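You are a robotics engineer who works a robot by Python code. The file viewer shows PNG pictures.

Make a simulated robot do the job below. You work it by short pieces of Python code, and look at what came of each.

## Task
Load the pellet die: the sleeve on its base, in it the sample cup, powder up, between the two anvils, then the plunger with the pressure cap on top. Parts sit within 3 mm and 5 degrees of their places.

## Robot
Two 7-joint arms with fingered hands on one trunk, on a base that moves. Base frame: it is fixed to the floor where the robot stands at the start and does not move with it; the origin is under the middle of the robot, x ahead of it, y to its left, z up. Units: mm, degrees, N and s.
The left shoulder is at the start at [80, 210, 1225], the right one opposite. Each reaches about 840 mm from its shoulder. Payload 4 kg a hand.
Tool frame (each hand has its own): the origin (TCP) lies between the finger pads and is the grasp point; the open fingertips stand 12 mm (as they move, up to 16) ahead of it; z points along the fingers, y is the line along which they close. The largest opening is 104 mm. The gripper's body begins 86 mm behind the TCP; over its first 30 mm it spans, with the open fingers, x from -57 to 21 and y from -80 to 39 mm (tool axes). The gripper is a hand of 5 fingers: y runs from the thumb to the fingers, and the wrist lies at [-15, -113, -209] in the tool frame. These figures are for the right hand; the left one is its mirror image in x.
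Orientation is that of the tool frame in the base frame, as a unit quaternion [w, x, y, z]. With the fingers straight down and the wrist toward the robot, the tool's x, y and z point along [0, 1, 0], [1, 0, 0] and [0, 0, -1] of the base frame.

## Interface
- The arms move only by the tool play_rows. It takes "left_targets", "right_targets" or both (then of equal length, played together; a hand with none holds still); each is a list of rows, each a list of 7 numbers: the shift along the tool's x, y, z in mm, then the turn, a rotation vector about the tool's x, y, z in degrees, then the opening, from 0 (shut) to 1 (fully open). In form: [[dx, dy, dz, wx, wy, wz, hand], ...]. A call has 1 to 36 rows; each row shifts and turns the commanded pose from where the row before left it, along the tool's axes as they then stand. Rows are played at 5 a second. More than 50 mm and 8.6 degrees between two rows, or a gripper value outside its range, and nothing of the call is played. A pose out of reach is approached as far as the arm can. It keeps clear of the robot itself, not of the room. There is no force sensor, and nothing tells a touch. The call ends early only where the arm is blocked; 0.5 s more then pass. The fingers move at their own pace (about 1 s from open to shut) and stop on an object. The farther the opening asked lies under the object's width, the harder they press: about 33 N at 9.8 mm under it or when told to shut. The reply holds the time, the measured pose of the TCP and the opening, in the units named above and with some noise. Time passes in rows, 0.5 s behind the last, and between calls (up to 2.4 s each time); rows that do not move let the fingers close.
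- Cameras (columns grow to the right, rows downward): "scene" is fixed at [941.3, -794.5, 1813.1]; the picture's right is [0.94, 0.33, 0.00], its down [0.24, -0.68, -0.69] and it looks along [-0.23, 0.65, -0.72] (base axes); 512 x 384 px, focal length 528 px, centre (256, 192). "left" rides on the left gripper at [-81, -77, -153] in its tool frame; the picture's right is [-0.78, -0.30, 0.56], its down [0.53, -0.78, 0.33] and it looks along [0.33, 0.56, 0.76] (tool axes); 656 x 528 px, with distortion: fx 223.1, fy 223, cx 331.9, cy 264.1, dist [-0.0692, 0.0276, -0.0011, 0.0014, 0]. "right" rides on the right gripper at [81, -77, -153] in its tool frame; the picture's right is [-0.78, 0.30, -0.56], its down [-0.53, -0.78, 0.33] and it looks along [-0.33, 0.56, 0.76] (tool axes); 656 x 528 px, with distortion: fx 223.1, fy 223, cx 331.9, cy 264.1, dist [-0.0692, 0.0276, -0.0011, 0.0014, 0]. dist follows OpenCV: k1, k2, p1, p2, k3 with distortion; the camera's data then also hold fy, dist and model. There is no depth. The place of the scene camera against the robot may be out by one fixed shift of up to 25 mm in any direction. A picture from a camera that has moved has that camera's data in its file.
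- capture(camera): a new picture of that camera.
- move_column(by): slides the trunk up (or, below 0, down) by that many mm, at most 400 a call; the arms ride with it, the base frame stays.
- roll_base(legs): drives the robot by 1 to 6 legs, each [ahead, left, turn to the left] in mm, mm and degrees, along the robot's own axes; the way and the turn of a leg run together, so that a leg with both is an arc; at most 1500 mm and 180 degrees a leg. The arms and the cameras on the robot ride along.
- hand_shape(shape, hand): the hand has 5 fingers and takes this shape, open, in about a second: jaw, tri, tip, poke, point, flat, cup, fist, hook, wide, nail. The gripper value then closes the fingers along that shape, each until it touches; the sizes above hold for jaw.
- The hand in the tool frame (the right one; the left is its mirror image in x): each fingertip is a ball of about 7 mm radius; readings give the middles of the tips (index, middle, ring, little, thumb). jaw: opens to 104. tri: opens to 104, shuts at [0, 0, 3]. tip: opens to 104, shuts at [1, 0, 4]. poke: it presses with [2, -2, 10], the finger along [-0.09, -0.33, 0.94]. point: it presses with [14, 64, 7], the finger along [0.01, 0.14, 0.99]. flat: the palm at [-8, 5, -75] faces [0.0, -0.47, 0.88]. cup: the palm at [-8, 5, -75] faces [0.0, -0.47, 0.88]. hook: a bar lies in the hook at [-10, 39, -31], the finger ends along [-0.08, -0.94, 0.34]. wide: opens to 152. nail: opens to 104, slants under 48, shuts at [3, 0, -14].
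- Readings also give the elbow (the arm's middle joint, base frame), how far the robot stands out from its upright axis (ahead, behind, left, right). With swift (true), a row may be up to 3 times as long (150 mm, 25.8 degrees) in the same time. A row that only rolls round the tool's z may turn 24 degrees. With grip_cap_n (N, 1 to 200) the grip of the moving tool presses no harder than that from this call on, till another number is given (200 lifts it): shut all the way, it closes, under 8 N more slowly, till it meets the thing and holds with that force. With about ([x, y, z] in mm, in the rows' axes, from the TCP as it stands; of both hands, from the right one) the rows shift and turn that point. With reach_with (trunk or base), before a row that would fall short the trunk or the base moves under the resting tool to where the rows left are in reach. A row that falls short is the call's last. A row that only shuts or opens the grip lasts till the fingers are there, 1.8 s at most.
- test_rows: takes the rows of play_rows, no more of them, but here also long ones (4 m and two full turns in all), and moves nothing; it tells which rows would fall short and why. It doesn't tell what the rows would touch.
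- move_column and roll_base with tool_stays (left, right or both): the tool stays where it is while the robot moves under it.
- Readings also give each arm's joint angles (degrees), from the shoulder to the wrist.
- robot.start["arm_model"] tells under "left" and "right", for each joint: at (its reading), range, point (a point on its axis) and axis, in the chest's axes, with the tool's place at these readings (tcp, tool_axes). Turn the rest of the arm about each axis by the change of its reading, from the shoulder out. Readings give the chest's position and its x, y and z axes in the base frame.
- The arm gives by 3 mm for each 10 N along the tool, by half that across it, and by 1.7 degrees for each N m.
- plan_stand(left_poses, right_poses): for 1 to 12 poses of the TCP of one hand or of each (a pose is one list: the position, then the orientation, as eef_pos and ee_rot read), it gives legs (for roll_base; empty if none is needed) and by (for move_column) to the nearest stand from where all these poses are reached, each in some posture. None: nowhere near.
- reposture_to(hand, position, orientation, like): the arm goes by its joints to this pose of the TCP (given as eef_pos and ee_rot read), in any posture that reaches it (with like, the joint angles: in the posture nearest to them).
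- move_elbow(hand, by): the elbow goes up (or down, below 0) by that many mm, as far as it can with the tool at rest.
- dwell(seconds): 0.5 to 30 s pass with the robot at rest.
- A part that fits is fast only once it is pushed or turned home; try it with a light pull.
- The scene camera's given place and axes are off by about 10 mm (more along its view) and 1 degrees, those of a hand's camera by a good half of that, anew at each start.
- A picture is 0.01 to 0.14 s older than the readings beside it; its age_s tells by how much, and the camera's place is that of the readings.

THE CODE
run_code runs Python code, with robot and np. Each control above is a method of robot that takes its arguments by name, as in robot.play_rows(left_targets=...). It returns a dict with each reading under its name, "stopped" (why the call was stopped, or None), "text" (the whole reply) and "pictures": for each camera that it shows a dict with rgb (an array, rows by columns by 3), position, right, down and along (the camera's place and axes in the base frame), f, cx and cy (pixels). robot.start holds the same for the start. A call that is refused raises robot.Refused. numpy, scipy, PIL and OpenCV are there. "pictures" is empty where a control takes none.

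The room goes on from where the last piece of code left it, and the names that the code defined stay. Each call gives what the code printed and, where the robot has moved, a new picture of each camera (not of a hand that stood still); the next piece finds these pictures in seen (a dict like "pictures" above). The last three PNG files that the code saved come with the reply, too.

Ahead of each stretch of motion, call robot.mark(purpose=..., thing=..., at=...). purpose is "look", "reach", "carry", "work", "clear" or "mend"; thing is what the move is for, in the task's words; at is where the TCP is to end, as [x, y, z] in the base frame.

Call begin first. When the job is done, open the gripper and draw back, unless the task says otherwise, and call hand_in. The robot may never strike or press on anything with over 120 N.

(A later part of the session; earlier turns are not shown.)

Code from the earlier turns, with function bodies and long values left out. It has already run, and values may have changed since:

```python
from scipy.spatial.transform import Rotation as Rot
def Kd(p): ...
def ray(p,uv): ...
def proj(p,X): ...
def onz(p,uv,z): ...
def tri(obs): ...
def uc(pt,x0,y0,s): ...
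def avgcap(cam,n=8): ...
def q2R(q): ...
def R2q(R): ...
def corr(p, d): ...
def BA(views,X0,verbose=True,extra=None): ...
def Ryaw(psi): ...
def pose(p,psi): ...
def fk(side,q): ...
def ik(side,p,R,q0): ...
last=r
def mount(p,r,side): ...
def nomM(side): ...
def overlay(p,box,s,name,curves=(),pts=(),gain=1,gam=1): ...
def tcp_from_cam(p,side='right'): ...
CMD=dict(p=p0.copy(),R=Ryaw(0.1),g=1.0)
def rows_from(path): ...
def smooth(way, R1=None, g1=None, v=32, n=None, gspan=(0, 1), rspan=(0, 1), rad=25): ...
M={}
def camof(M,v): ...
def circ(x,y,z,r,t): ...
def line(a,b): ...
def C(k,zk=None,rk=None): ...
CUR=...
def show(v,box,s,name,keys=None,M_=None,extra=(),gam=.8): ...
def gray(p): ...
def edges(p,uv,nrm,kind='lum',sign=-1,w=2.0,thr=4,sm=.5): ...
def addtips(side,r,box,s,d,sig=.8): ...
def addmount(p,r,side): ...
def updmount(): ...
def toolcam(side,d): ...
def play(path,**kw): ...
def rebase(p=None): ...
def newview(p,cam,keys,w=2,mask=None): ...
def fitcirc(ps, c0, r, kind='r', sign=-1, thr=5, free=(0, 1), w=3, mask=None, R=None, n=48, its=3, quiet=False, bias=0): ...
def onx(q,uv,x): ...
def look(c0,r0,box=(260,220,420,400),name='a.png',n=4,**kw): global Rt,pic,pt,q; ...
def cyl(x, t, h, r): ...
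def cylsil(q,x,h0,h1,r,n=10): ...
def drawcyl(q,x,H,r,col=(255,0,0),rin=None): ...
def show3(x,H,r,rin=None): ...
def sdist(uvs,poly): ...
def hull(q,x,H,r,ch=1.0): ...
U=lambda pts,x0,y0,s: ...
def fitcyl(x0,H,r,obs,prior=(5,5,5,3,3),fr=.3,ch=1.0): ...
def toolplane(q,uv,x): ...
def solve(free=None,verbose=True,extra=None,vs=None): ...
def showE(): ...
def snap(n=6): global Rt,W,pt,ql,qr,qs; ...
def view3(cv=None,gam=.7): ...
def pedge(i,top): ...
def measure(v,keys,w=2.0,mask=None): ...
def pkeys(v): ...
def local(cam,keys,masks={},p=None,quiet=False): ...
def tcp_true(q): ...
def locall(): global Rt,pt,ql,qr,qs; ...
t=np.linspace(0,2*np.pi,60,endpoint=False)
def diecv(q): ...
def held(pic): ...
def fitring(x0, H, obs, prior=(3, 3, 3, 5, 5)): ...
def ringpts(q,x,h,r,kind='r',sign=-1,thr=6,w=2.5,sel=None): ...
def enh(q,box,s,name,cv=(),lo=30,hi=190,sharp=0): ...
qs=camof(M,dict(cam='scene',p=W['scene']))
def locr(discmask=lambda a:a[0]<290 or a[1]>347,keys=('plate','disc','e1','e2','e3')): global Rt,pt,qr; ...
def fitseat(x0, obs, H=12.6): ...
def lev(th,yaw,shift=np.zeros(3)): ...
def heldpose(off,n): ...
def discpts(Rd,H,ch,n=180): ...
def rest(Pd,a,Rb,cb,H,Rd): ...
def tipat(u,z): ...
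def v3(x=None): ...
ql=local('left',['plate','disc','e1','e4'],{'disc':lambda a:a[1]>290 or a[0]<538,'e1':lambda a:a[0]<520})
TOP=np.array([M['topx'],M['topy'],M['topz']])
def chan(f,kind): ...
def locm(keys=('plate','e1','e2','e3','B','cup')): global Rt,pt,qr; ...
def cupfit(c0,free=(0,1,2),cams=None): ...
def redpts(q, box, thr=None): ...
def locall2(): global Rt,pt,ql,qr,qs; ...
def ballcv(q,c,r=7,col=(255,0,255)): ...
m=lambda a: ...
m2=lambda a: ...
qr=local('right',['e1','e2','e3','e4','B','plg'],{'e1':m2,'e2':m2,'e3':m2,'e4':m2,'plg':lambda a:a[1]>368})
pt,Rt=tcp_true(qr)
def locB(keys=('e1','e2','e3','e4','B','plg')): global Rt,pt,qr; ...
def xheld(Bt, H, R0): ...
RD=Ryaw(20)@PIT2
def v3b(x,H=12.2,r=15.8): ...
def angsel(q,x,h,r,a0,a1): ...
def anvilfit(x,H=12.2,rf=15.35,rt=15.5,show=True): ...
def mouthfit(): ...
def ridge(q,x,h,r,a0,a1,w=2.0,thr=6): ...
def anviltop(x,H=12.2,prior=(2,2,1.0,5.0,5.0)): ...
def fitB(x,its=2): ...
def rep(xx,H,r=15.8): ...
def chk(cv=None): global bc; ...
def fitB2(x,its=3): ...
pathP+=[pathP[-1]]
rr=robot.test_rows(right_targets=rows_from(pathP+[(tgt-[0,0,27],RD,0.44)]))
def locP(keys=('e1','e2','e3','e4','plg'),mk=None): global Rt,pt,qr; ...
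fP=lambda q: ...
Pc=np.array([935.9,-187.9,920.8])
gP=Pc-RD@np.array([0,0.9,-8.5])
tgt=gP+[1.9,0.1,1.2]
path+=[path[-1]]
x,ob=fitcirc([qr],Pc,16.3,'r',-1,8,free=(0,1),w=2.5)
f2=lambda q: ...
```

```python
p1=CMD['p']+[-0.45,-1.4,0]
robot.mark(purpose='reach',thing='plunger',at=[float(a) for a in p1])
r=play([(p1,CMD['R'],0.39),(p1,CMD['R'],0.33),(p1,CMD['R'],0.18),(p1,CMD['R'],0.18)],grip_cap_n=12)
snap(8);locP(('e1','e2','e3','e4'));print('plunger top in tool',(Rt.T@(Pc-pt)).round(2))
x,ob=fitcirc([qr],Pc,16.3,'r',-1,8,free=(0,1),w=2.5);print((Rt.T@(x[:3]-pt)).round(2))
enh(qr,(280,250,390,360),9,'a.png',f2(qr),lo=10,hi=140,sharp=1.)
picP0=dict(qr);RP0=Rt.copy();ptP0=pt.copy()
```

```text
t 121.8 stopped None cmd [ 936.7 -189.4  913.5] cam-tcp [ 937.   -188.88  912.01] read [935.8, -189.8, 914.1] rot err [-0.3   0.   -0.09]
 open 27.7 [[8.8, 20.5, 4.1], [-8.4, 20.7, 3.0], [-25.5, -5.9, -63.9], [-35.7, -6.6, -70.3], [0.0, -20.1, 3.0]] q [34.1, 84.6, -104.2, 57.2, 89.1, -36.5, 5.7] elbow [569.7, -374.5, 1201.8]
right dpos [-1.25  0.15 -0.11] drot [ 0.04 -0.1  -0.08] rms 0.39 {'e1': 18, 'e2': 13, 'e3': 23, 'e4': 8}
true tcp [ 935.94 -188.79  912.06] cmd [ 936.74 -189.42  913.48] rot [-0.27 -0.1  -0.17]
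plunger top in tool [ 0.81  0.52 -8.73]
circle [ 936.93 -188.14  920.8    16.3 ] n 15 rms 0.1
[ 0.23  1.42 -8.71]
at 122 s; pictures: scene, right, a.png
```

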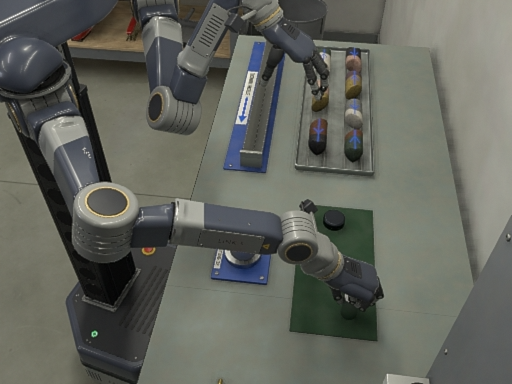

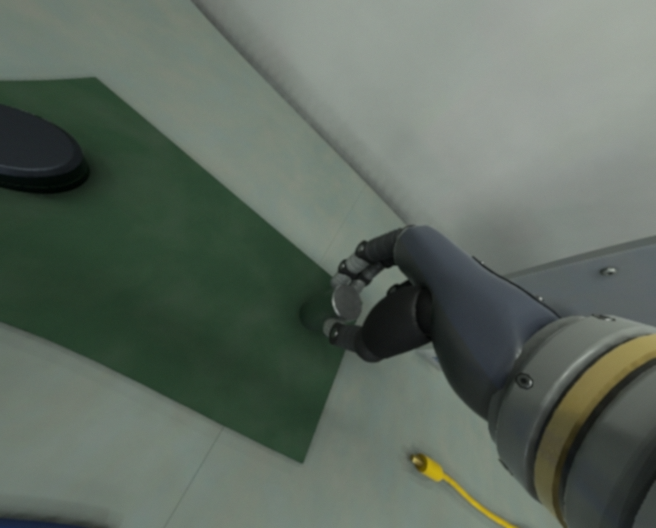

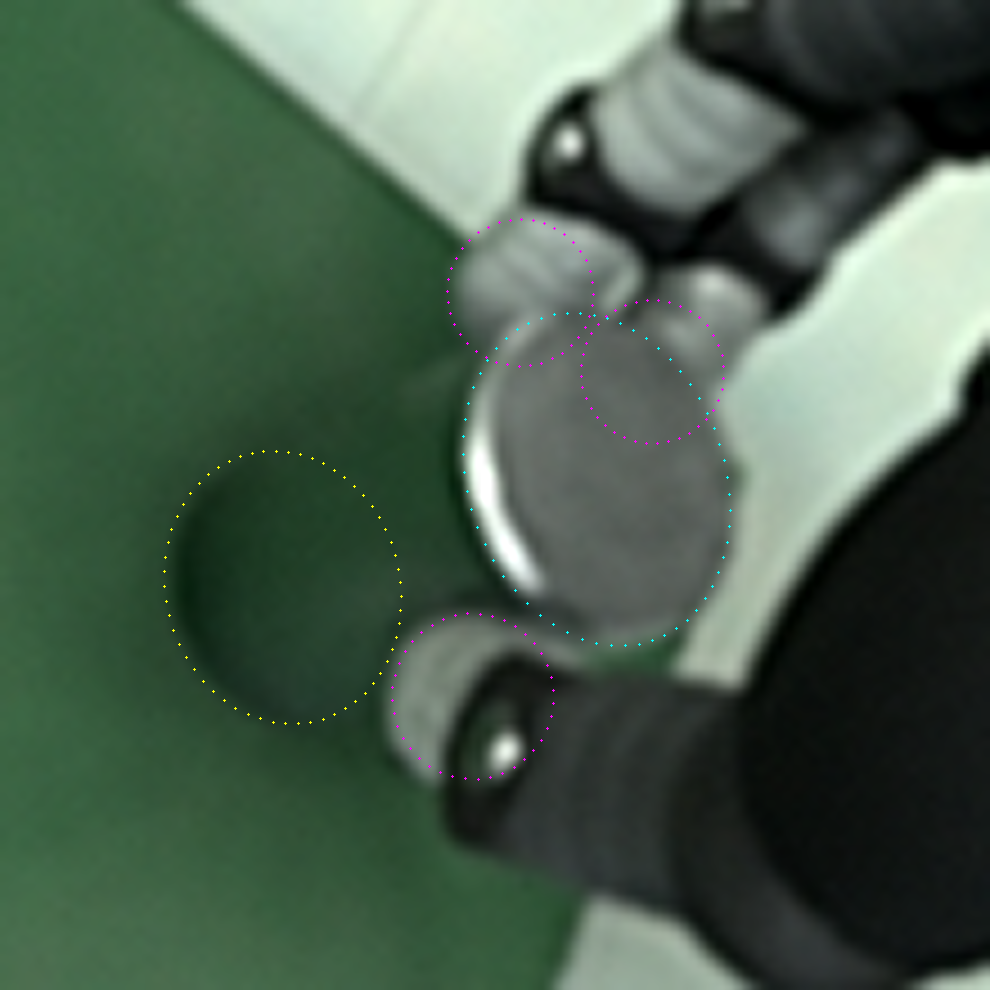

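```python
tgt=CMD['p']+[0,0,14]
robot.mark(purpose='carry',thing='plunger',at=[688.0,-127.5,974.0])
r=play(smooth([tgt],n=4))
snap(8);locP(('e1','e2','e3','e4'))
topP=np.array([0.23,1.42,-8.71]);footP=RP0.T@(np.array([935.5,-188.2,861.2])-ptP0);print(footP)
def xof(top,foot):
    a=pt+Rt@top;b=pt+Rt@foot;n=(a-b)/np.linalg.norm(a-b)
    return np.r_[b,-np.degrees(np.arcsin(n[1])),np.degrees(np.arcsin(n[0]))]
xp=xof(topP,footP);print(xp.round(2))
enh(qr,(285,265,375,355),11,'a.png',drawcyl(qr,xp,59.6,15.8),lo=10,hi=120,sharp=1.)
enh(held(picP0),(285,265,375,355),11,'b.png',drawcyl(qr,xp,59.6,15.8),lo=10,hi=120,sharp=1.)
```

```text
t 123.0 stopped None cmd [ 936.7 -189.4  927.5] cam-tcp [ 935.38 -188.66  926.53] read [936.0, -188.3, 928.8] rot err [-0.21  0.11 -0.05]
 open 25.2 [[8.8, 20.5, 4.1], [-9.2, 20.4, 3.8], [-25.2, -5.3, -66.3], [-37.3, -5.6, -70.2], [0.4, -19.0, 3.3]] q [34.8, 86.0, -103.2, 58.6, 89.2, -38.1, 6.2] elbow [564.1, -376.8, 1206.2]
right dpos [-0.23 -0.16 -0.57] drot [-0.02 -0.14 -0.05] rms 0.39 {'e1': 19, 'e2': 13, 'e3': 24, 'e4': 9}
true tcp [ 935.45 -188.98  926.26] cmd [ 936.74 -189.42  927.48] rot [-0.23 -0.03 -0.1 ]
[ 0.95764343 -1.71973078 50.82511331]
[ 9.3496e+02 -1.8836e+02  8.7540e+02 -2.0000e-02  1.4500e+00]
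at 123 s; pictures: scene, right, a.png, b.png
```

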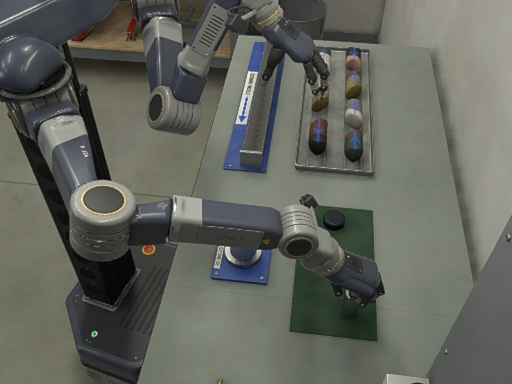

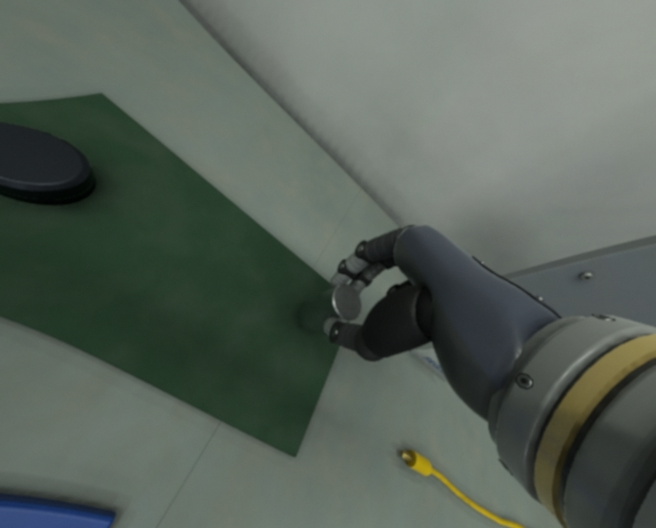

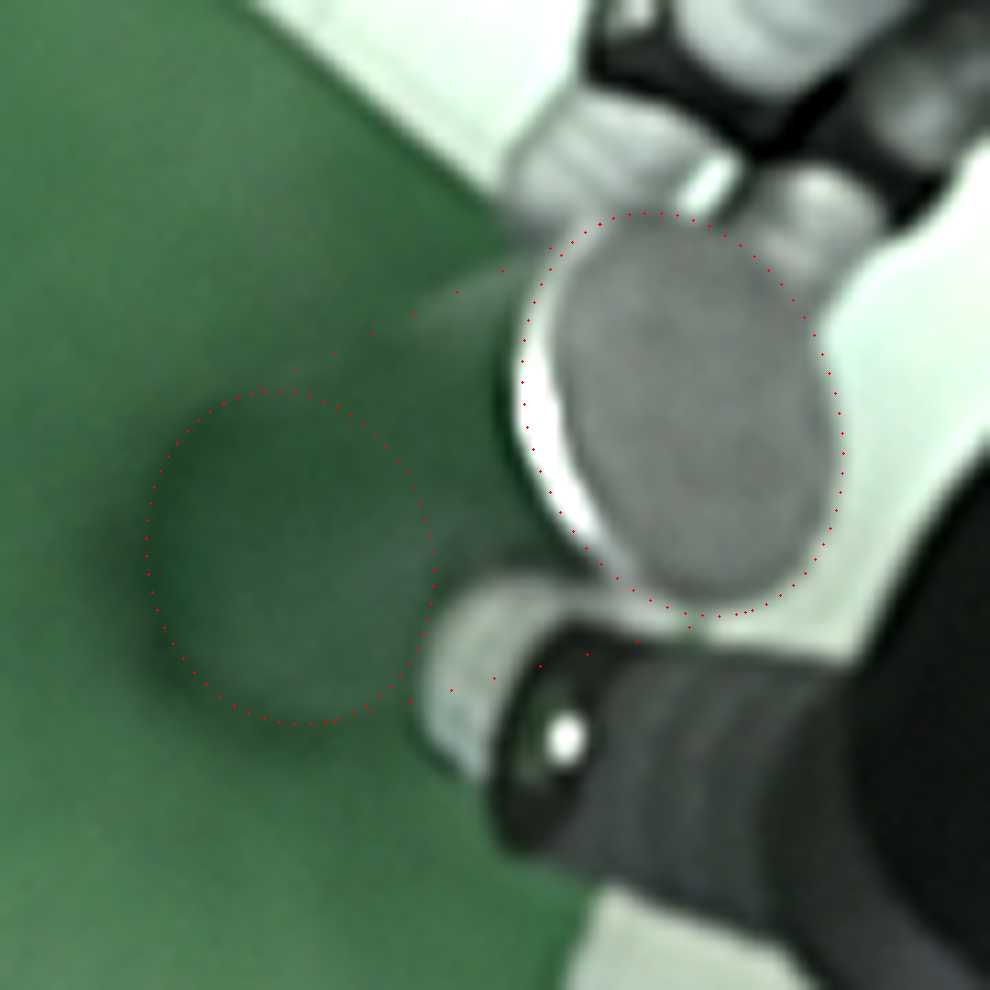

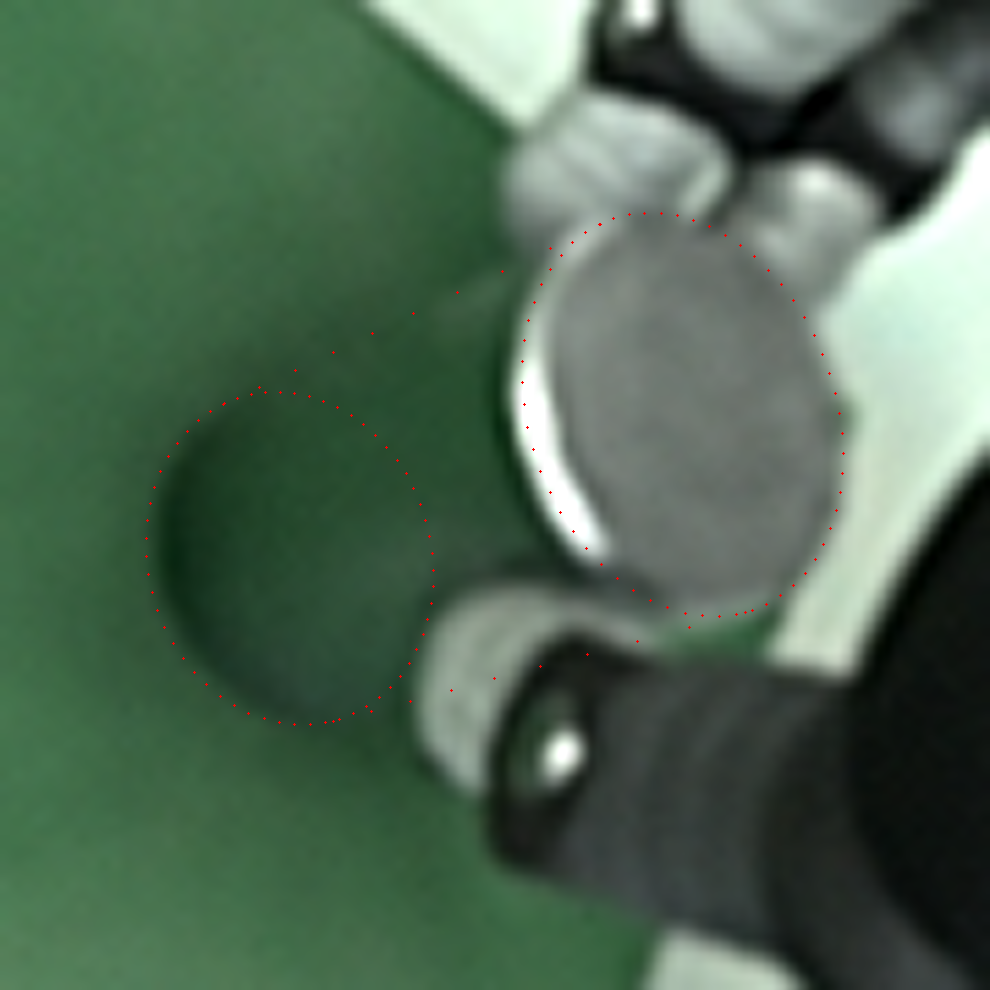

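```python
Rerr=Rot.from_rotvec(np.radians([-0.23,0.2,-0.1])).as_matrix()   # usual true-minus-commanded turn at the die
def upright(Rc,top,foot,Rerr=Rerr):
    n=Rerr@Rc@(top-foot);n/=np.linalg.norm(n);ax=np.cross(n,[0,0,1.])
    return Rot.from_rotvec(ax/np.linalg.norm(ax)*np.arcsin(np.linalg.norm(ax))).as_matrix()@Rc
RPl=upright(RD,topP,footP);print(Rot.from_matrix(RPl@RD.T).as_rotvec(degrees=True))
tgt=TOP+[0,0,6.0]-Rerr@RPl@footP-np.array([-1.3,0.4,0.0]);print(tgt)
robot.mark(purpose='carry',thing='plunger',at=[float(a) for a in tgt-[0,0,20]])
path=smooth([CMD['p']+[-25,6,45],tgt+[45,-11,18],tgt+[0,0,11],tgt],R1=RPl,v=25,rad=40)
path+=[path[-1]]
for q,Q,g in path: print(q.round(1))
r=play(path)
snap(8)
xp=xof(topP,footP)
enh(qr,(250,265,380,375),8,'a.png',diecv(qr)+drawcyl(qr,xp,59.6,15.8),lo=10,hi=170,sharp=1.)
enh(ql,(545,205,665,300),10,'b.png',diecv(ql)+drawcyl(ql,xp,59.6,15.8),lo=10,hi=190,sharp=.5)
enh(qs,(218,190,270,250),17,'c.png',diecv(qs)+drawcyl(qs,xp,59.6,15.8),lo=10,hi=200)
```

```text
[ 2.10761211e-02 -1.67825992e+00 -2.05584201e-16]
[ 687.71597315 -128.23926291  994.23937685]
[ 935.5 -189.1  929.7]
[ 931.9 -188.3  936.1]
[ 926.3 -186.9  946.2]
[ 918.  -184.9  958.6]
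[ 904.1 -181.5  969.7]
[ 885.7 -177.   977.7]
[ 864.7 -171.8  982.9]
[ 842.3 -166.3  987.9]
[ 819.4 -160.6  993. ]
[ 796.5 -155.   998.1]
[ 774.1 -149.5 1003. ]
[ 752.8 -144.2 1007.2]
[ 733.  -139.3 1009.5]
[ 715.3 -135.  1009.3]
[ 700.8 -131.4 1007. ]
[ 690.2 -128.9 1003.2]
[ 687.7 -128.2  996.8]
[ 687.7 -128.2  994.2]
[ 687.7 -128.2  994.2]
t 127.0 stopped None cmd [ 687.7 -128.2  994.2] cam-tcp [ 686.6  -128.61  993.81] read [687.5, -127.0, 995.3] rot err [-0.3   0.1  -0.25]
 open 23.8 [[8.8, 20.5, 4.1], [-7.5, 20.0, 4.5], [-25.2, -5.3, -66.3], [-37.3, -5.6, -70.2], [-0.4, -20.3, 3.1]] q [59.1, 95.6, -99.5, 125.1, 53.9, -54.6, 60.0] elbow [467.9, -456.5, 1254.1]
at 127 s; pictures: scene, right, a.png, b.png, c.png
```

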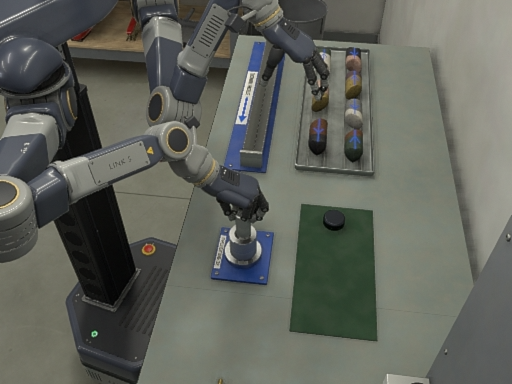

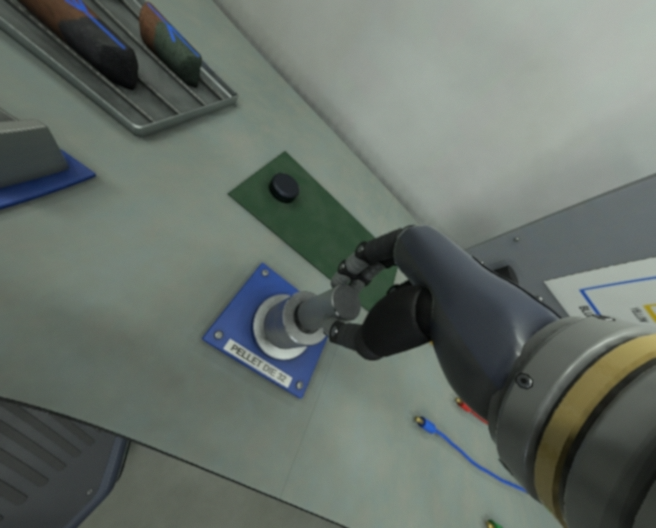

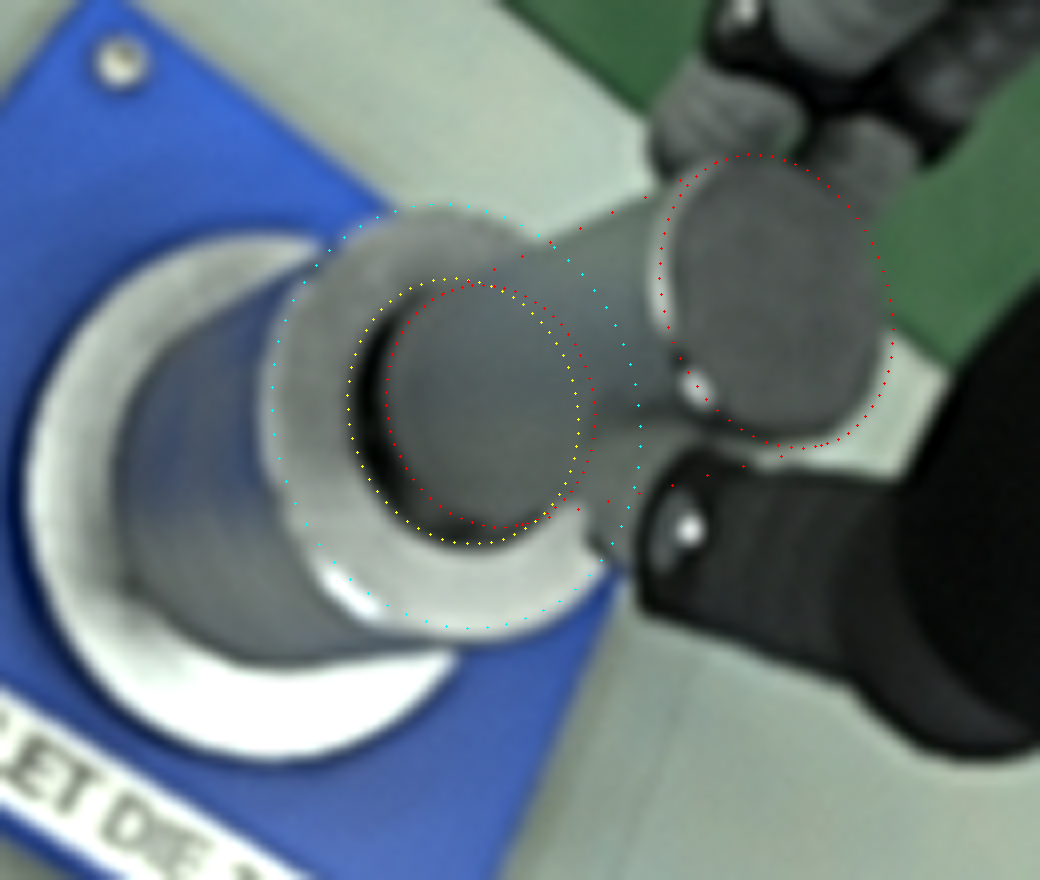

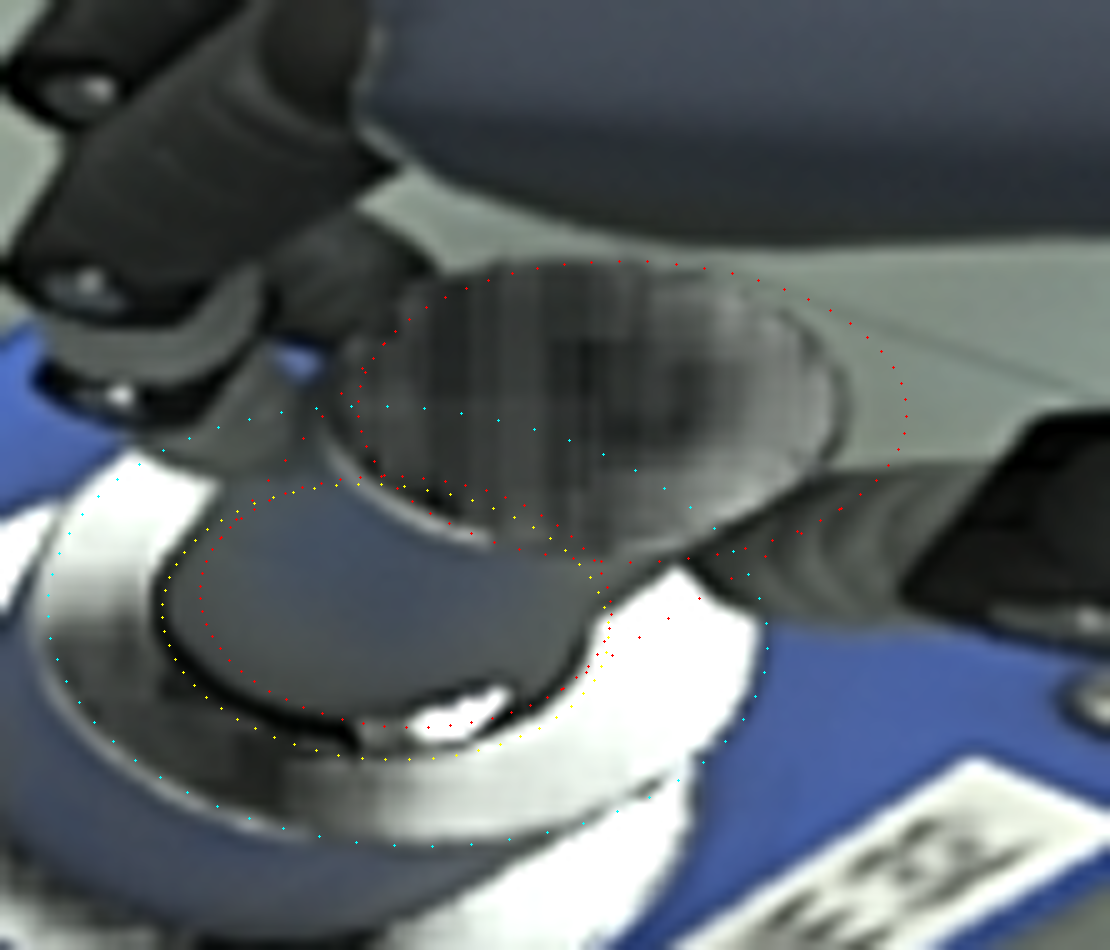

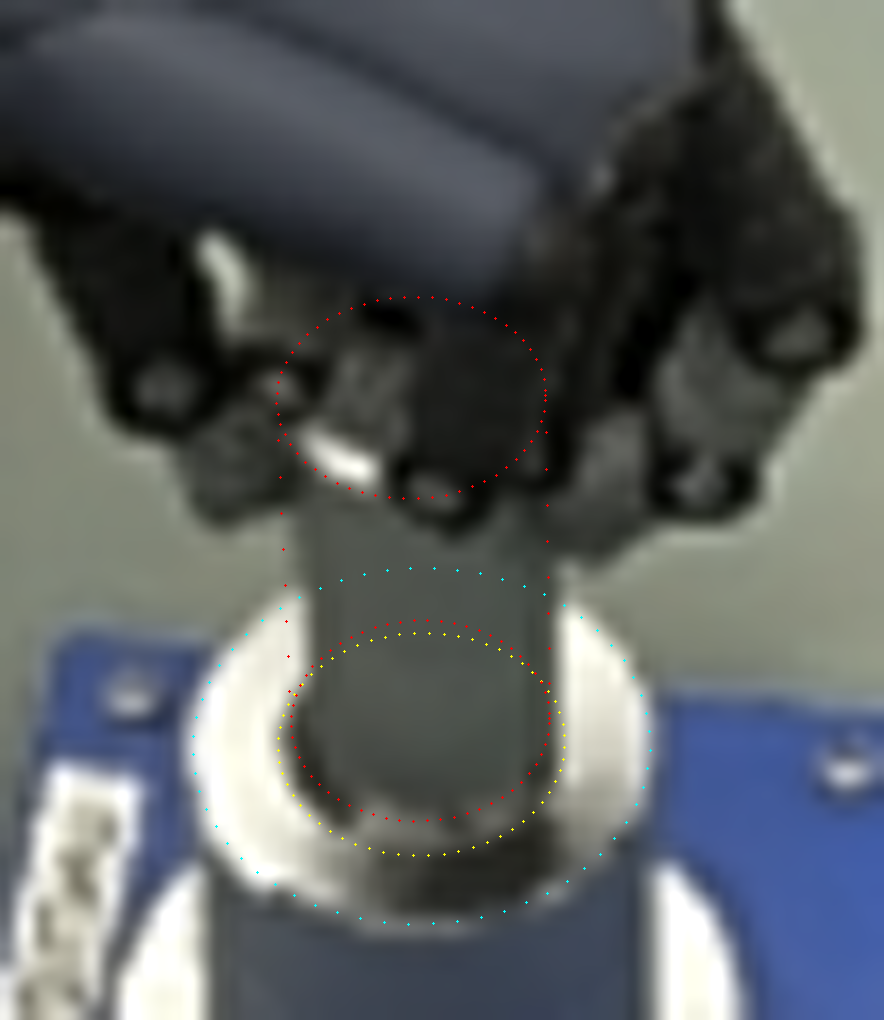

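```python
def locall3():
    global qr,ql,qs,pt,Rt
    qr=local('right',['plate','disc','e1','e3','e4'],{'disc':lambda a:a[0]<287 or a[1]>352,'e1':lambda a:a[0]<322,'e3':lambda a:a[1]<222})
    ql=local('left',['plate','disc','e1','e4'],{'disc':lambda a:a[1]>290 or a[0]<538,'e1':lambda a:a[0]<520})
    qs=local('scene',['plate','disc','e1','e2','e3','e4'],{'disc':lambda a:a[1]>250})
    pt,Rt=tcp_true(qr);print('true tcp',pt.round(2),'cmd',CMD['p'].round(2),'rot',Rot.from_matrix(Rt@CMD['R'].T).as_rotvec(degrees=True).round(2))
locall3();xp=xof(topP,footP);print((xp[:3]-TOP).round(2),xp[3:].round(2))
HP=59.6
def silpts(q,x,h0,h1,r,side,kind,sign,thr,w=2.5):
    a=cylsil(q,x,h0,h1,r)[side];uv=proj(q,a);tg=uv[-1]-uv[0];n=np.array([tg[1],-tg[0]]);n/=np.linalg.norm(n)
    c=proj(q,cyl(x,np.array([0.]),(h0+h1)/2,0))[0];n*=np.sign(n@(uv.mean(0)-c))
    e=edges(q,uv,np.tile(n,(len(uv),1)),kind,sign,w,thr);return np.array([b[1] for b in e])
def plgfit(x,its=2,foot=True):
    for it in range(its):
        obs=[];w=3.0 if it==0 else 1.8
        if foot:
            for q,(a0,a1) in((qr,(105,200)),(ql,(15,105))):
                p=ringpts(q,x,0,15.4,'lum',-1,4,w,angsel(q,x,0,15.4,a0,a1));obs.append((q,p,15.4,0,.4))
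        p=ringpts(ql,x,HP,15.4,'lum',1,6,w,angsel(ql,x,HP,15.4,215,300));obs.append((ql,p,15.5,HP,.3))
        p=ringpts(qr,x,HP,15.4,'lum',1,8,w,angsel(qr,x,HP,15.4,-130,-60));obs.append((qr,p,15.5,HP,.3))
        p=ridge(ql,x,HP-.4,15.4,55,110,w=w);obs.append((ql,p,15.4,HP-.4,.3))
        p=ridge(qr,x,HP-.4,15.4,80,180,w=w);obs.append((qr,p,15.4,HP-.4,.3))
        for s in(0,1):
            p=silpts(qs,x,8,20,15.8,s,'lum',1,15,w);obs.append((qs,p,15.6,None,.4))
        obs=[o for o in obs if len(o[1])];print([len(o[1]) for o in obs]);x=fitring(x,HP,obs,prior=(3,3,2,3,3))
    print('top centre',(cyl(x,np.array([0.]),HP,0)[0]-TOP).round(2))
    f=lambda q:diecv(q)+drawcyl(q,x,HP,15.6)+[(o[1],(0,255,0)) for o in obs if o[0] is q]
    enh(qr,(280,272,370,352),12,'a.png',f(qr),lo=10,hi=170,sharp=1.);enh(ql,(548,220,640,292),13,'b.png',f(ql),lo=10,hi=190,sharp=.5);enh(qs,(224,205,262,247),24,'c.png',f(qs),lo=10,hi=200)
    return x
x0=xp.copy();x0[0]+=0.8;x0[4]+=1.2
yp=plgfit(x0,3)
```

```text
right dpos [1.05 1.   1.07] drot [ 0.03  0.07 -0.03] rms 0.39 {'ep00': 16, 'ep10': 16, 'ep21': 12, 'ep31': 8, 'disc': 20, 'e1': 17, 'e3': 18, 'e4': 30}
left dpos [-0.3  -0.36 -0.58] drot [-0.02  0.05 -0.07] rms 0.38 {'ep00': 16, 'ep11': 12, 'ep31': 14, 'disc': 18, 'e1': 20, 'e4': 30}
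scene dpos [ 0. -0.  0.] drot [-0.  0.  0.] rms 0.47 {'ep01': 7, 'ep11': 5, 'ep20': 16, 'ep30': 16, 'disc': 10, 'e1': 30, 'e2': 30, 'e3': 30, 'e4': 30}
true tcp [ 687.45 -127.59  994.7 ] cmd [ 687.72 -128.24  994.24] rot [-0.28  0.17 -0.27]
[1.07 0.21 6.46] [-0.05 -0.03]
[11, 9, 8, 9, 6, 12, 10, 10]
fit [ 6.8823e+02 -1.2577e+02  9.4348e+02  7.1000e-01  1.3000e-01] sd [0.17 0.22 0.33 0.17 0.18] rms 0.82 | tool [ 2.12 -1.36 51.2 ] | off bore [1.03 1.43 6.1 ]
[10, 9, 8, 9, 7, 11, 10, 10]
fit [ 6.8828e+02 -1.2575e+02  9.4345e+02  7.4000e-01  8.0000e-02] sd [0.17 0.2  0.28 0.16 0.17] rms 0.7 | tool [ 2.13 -1.32 51.23] | off bore [1.07 1.45 6.06]
[10, 9, 8, 9, 7, 11, 10, 10]
fit [ 6.8828e+02 -1.2575e+02  9.4345e+02  7.4000e-01  7.0000e-02] sd [0.17 0.2  0.29 0.16 0.17] rms 0.69 | tool [ 2.13 -1.32 51.23] | off bore [1.07 1.45 6.06]
top centre [ 1.15  0.68 65.66]
at 127 s; pictures: a.png, b.png, c.png
```

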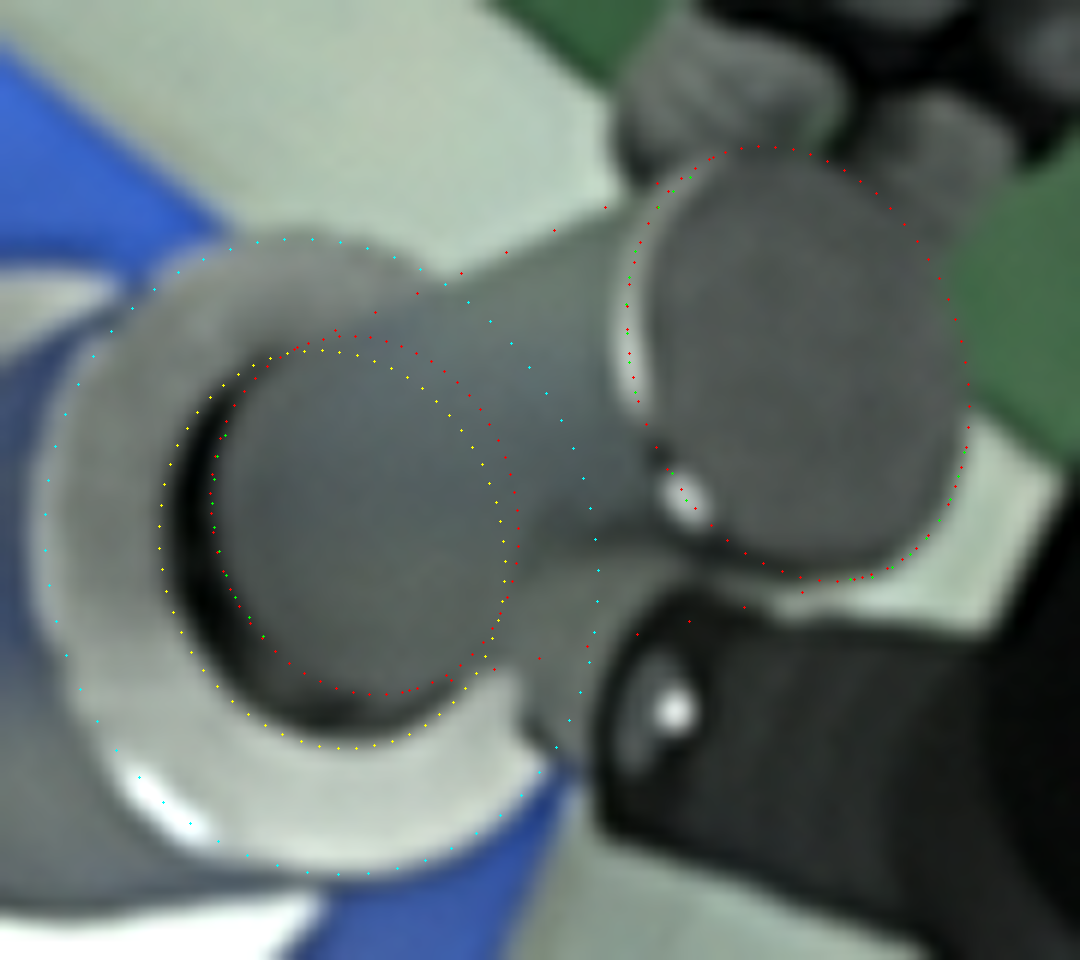

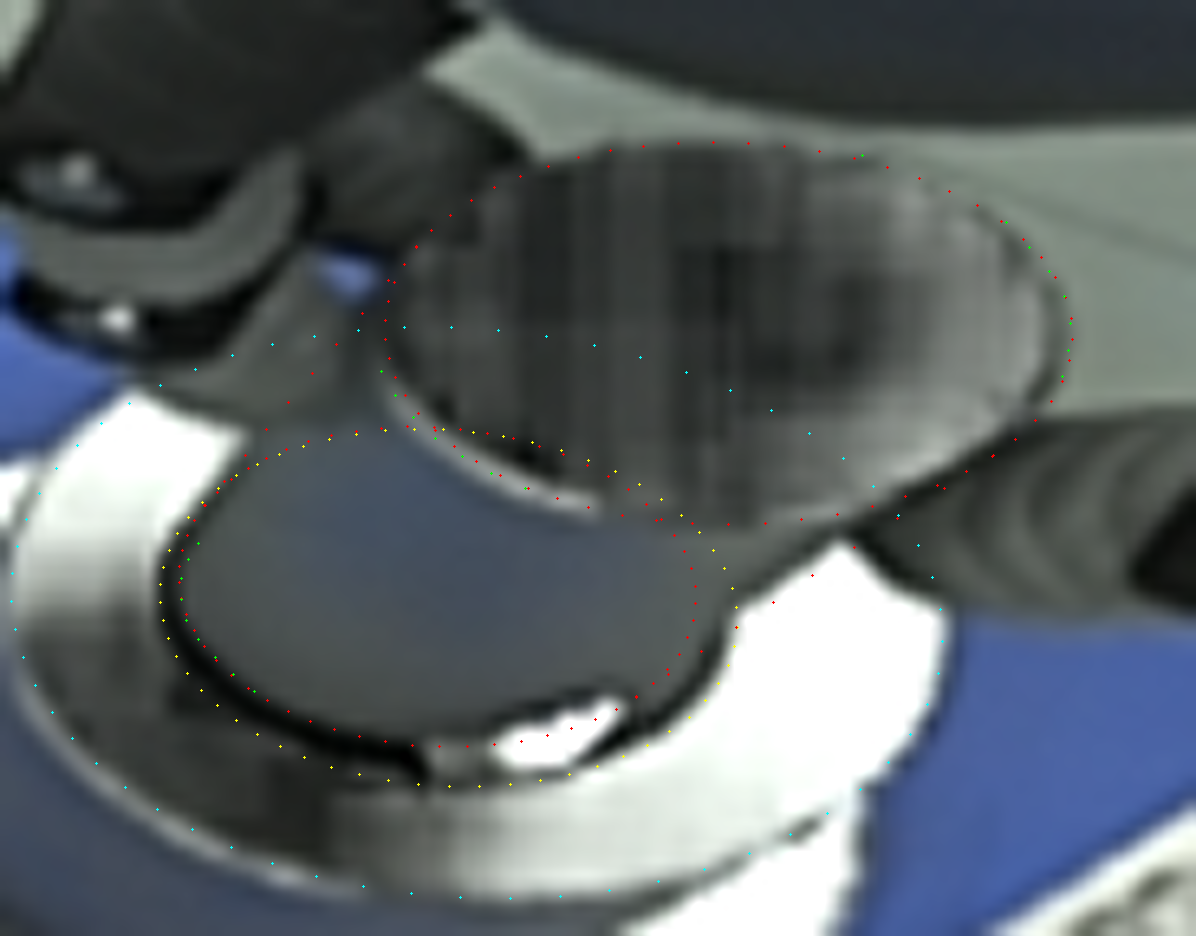

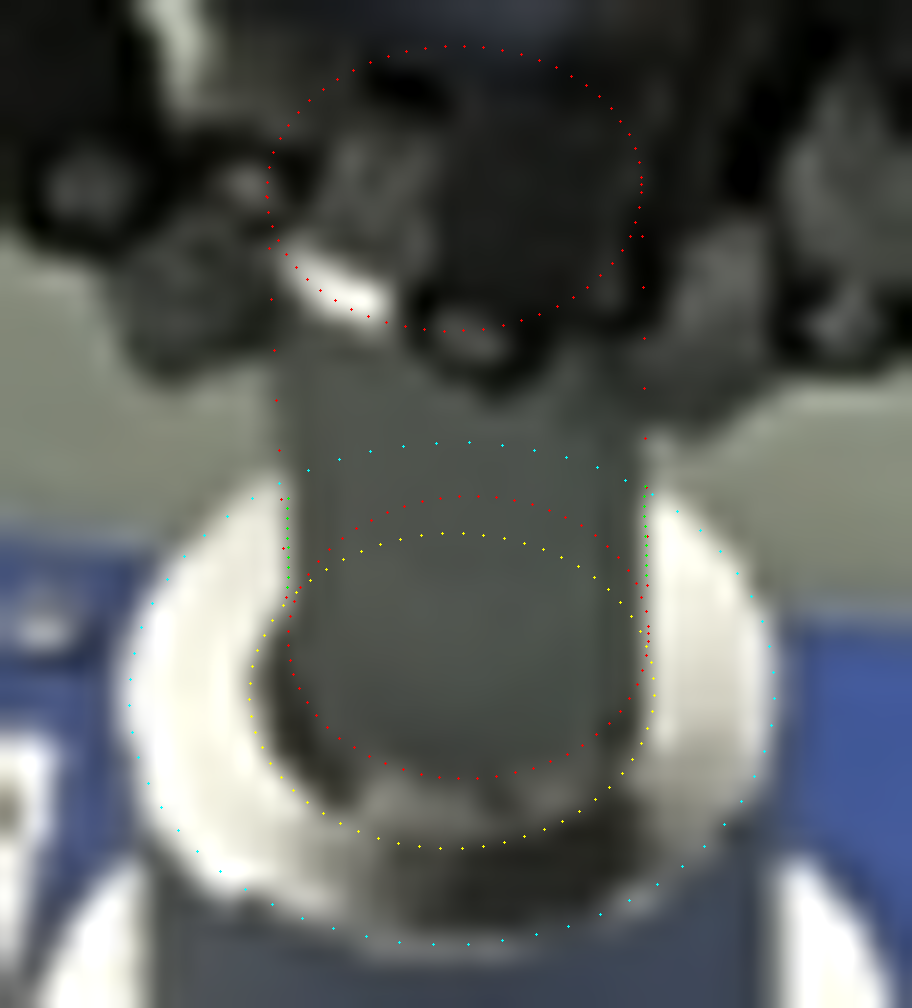

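```python
footP=Rt.T@(yp[:3]-pt);topP=Rt.T@(cyl(yp,np.array([0.]),HP,0)[0]-pt)
dR=Rot.from_rotvec(np.radians([-0.6,-0.05,0])).as_matrix()
R1=dR@CMD['R']
tgt=CMD['p']+np.array([-1.07,-1.45,-4.2])+(Rt@footP-dR@Rt@footP)
robot.mark(purpose='carry',thing='plunger',at=[float(a) for a in tgt])
path=smooth([tgt],R1=R1,n=4);path+=[path[-1]]
r=play(path)
snap(8);locall3();xp=xof(topP,footP);print('by hand',(xp[:3]-TOP).round(2),xp[3:].round(2));yp=plgfit(xp,2)
```

```text
t 128.1 stopped None cmd [ 686.6 -129.2  990.1] cam-tcp [ 686.29 -128.99  990.32] read [686.1, -129.8, 991.7] rot err [ 0.08  0.13 -0.31]
 open 23.8 [[8.8, 20.5, 4.1], [-7.5, 20.0, 4.5], [-25.2, -5.3, -66.3], [-37.3, -5.6, -70.2], [-0.4, -20.3, 3.1]] q [59.1, 95.1, -100.2, 125.3, 52.7, -54.8, 60.3] elbow [468.9, -457.5, 1254.5]
right dpos [0.12 0.44 0.64] drot [-0.08  0.09  0.07] rms 0.41 {'ep00': 16, 'ep10': 16, 'ep21': 12, 'ep31': 8, 'disc': 19, 'e1': 16, 'e3': 19, 'e4': 30}
left dpos [-0.31 -0.34 -0.58] drot [-0.02  0.05 -0.06] rms 0.35 {'ep00': 16, 'ep11': 12, 'ep31': 14, 'disc': 18, 'e1': 20, 'e4': 30}
scene dpos [ 0. -0.  0.] drot [-0.  0.  0.] rms 0.47 {'ep01': 7, 'ep11': 5, 'ep20': 16, 'ep30': 16, 'disc': 10, 'e1': 30, 'e2': 30, 'e3': 30, 'e4': 30}
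true tcp [ 686.23 -128.62  990.86] cmd [ 686.6  -129.15  990.06] rot [-0.    0.23 -0.24]
by hand [-0.16  0.13  2.21] [0.41 0.09]
[12, 11, 10, 9, 6, 11, 10, 10]
fit [ 6.8756e+02 -1.2694e+02  9.3978e+02  4.9000e-01 -4.8000e-01] sd [0.16 0.21 0.3  0.17 0.16] rms 0.73 | tool [ 2.07 -0.78 51.08] | off bore [0.36 0.25 2.39]
[12, 11, 10, 9, 6, 11, 10, 10]
fit [ 6.8757e+02 -1.2695e+02  9.3978e+02  4.9000e-01 -4.9000e-01] sd [0.16 0.22 0.3  0.17 0.16] rms 0.74 | tool [ 2.06 -0.77 51.08] | off bore [0.37 0.25 2.39]
top centre [-0.14 -0.26 61.99]
at 128 s; pictures: scene, right, a.png, b.png, c.png
```

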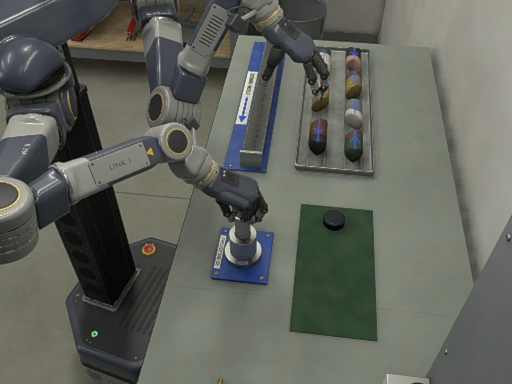

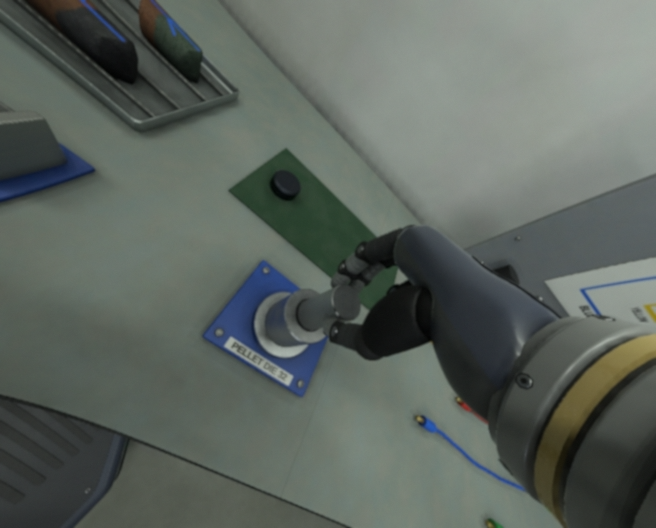

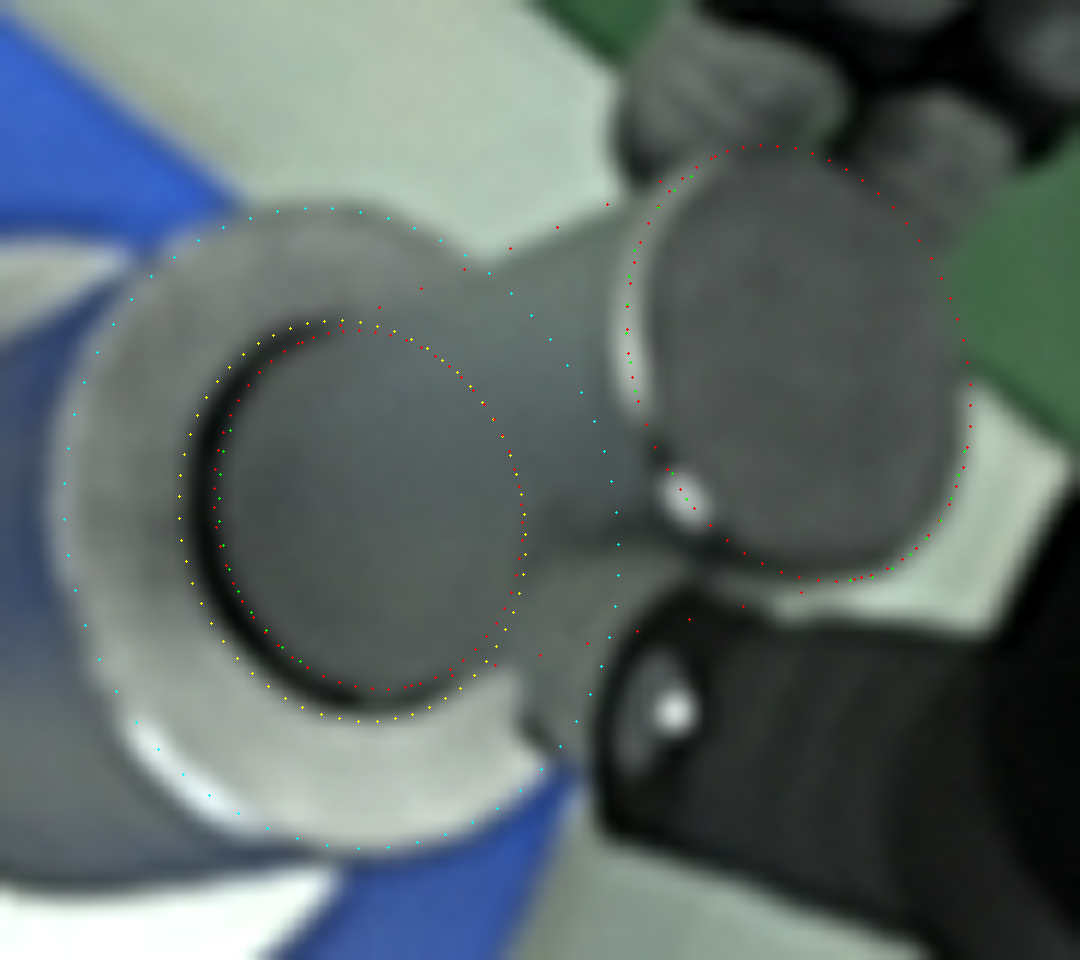

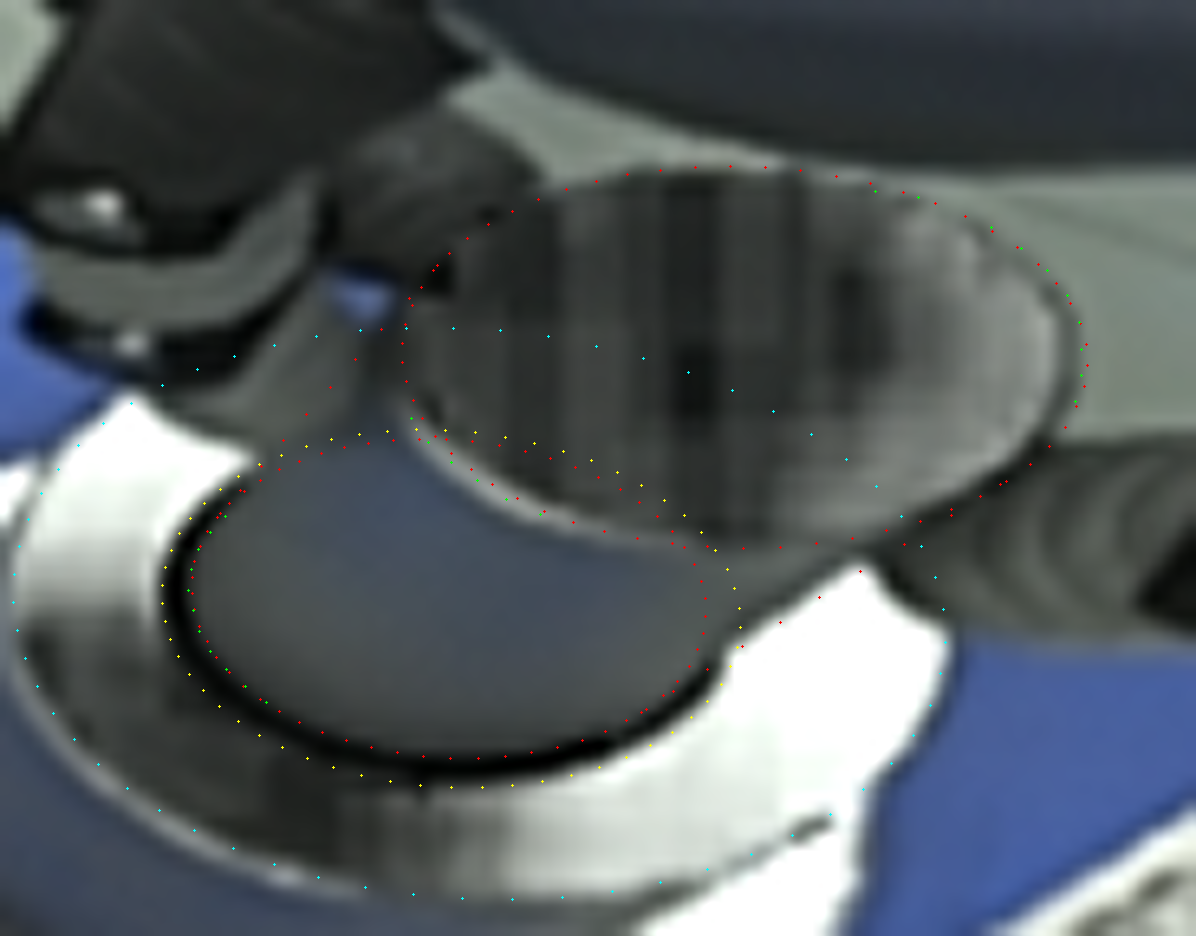

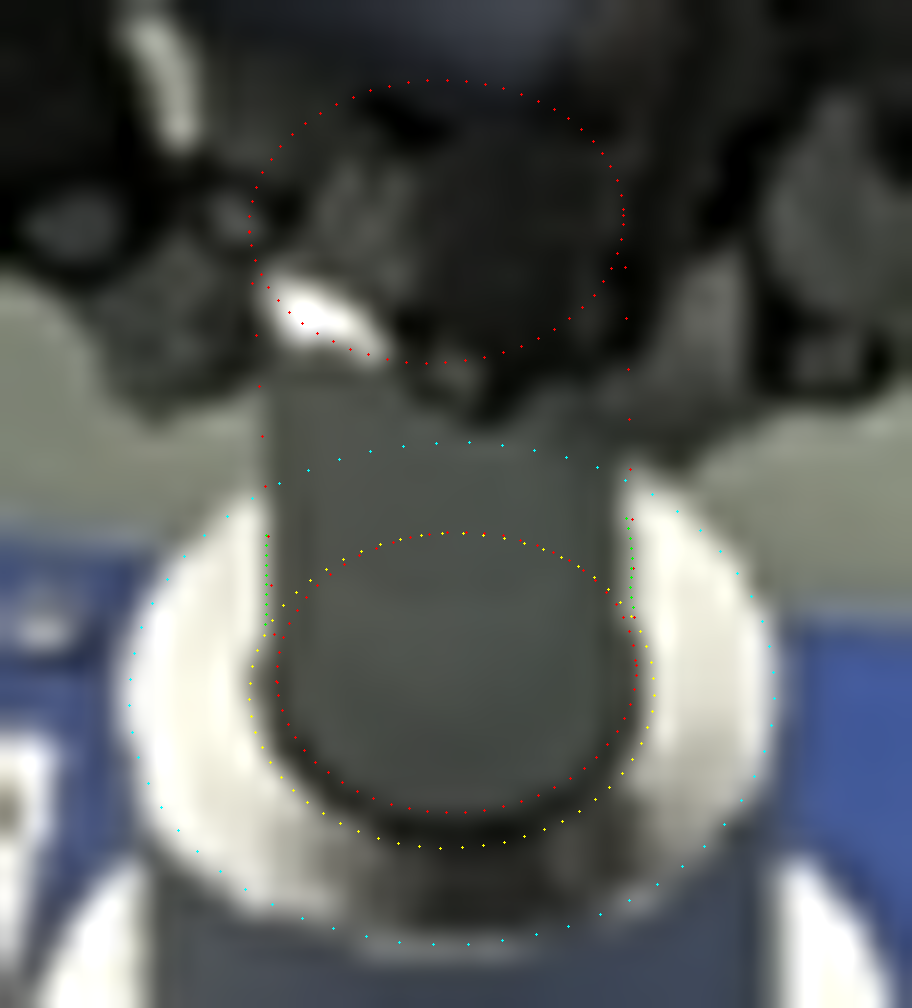

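```python
tgt=CMD['p']+[-0.05,-0.15,-7.5]
robot.mark(purpose='carry',thing='plunger',at=[float(a) for a in tgt-[0,0,9]])
path=smooth([tgt],n=5)
r=play(path)
snap(8);locall3();xp=xof(topP,footP);print('by hand',(xp[:3]-TOP).round(2),xp[3:].round(2))
def vP(x):
    f=lambda q:diecv(q)+drawcyl(q,x,HP,15.6)
    enh(qr,(280,272,370,352),12,'a.png',f(qr),lo=10,hi=170,sharp=1.);enh(ql,(548,220,640,292),13,'b.png',f(ql),lo=10,hi=190,sharp=.5);enh(qs,(224,205,262,247),24,'c.png',f(qs),lo=10,hi=200)
vP(xp)
```

```text
t 129.4 stopped None cmd [ 686.6 -129.3  982.6] cam-tcp [ 683.72 -129.56  982.32] read [684.5, -129.4, 983.0] rot err [-0.08  0.11 -0.35]
 open 25.1 [[8.8, 20.5, 4.1], [-8.6, 18.5, 2.9], [-25.2, -5.3, -66.3], [-37.3, -5.6, -70.2], [1.2, -19.8, 2.6]] q [59.0, 93.7, -101.6, 125.2, 50.4, -54.8, 60.9] elbow [468.0, -454.9, 1246.5]
right dpos [1.77 1.19 0.89] drot [0.   0.07 0.07] rms 0.44 {'ep00': 16, 'ep10': 16, 'ep21': 11, 'ep31': 8, 'disc': 18, 'e1': 16, 'e3': 19, 'e4': 30}
left dpos [-0.36 -0.29 -0.54] drot [-0.03  0.06 -0.06] rms 0.3 {'ep00': 16, 'ep11': 12, 'ep31': 13, 'disc': 18, 'e1': 20, 'e4': 30}
scene dpos [ 0. -0.  0.] drot [-0.  0.  0.] rms 0.48 {'ep01': 7, 'ep11': 6, 'ep20': 16, 'ep30': 16, 'disc': 10, 'e1': 30, 'e2': 30, 'e3': 30, 'e4': 30}
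true tcp [ 685.37 -128.22  983.03] cmd [ 686.55 -129.3   982.56] rot [-0.07  0.18 -0.28]
by hand [-0.98  0.47 -5.62] [0.34 0.04]
at 129 s; pictures: scene, right, a.png, b.png, c.png
```

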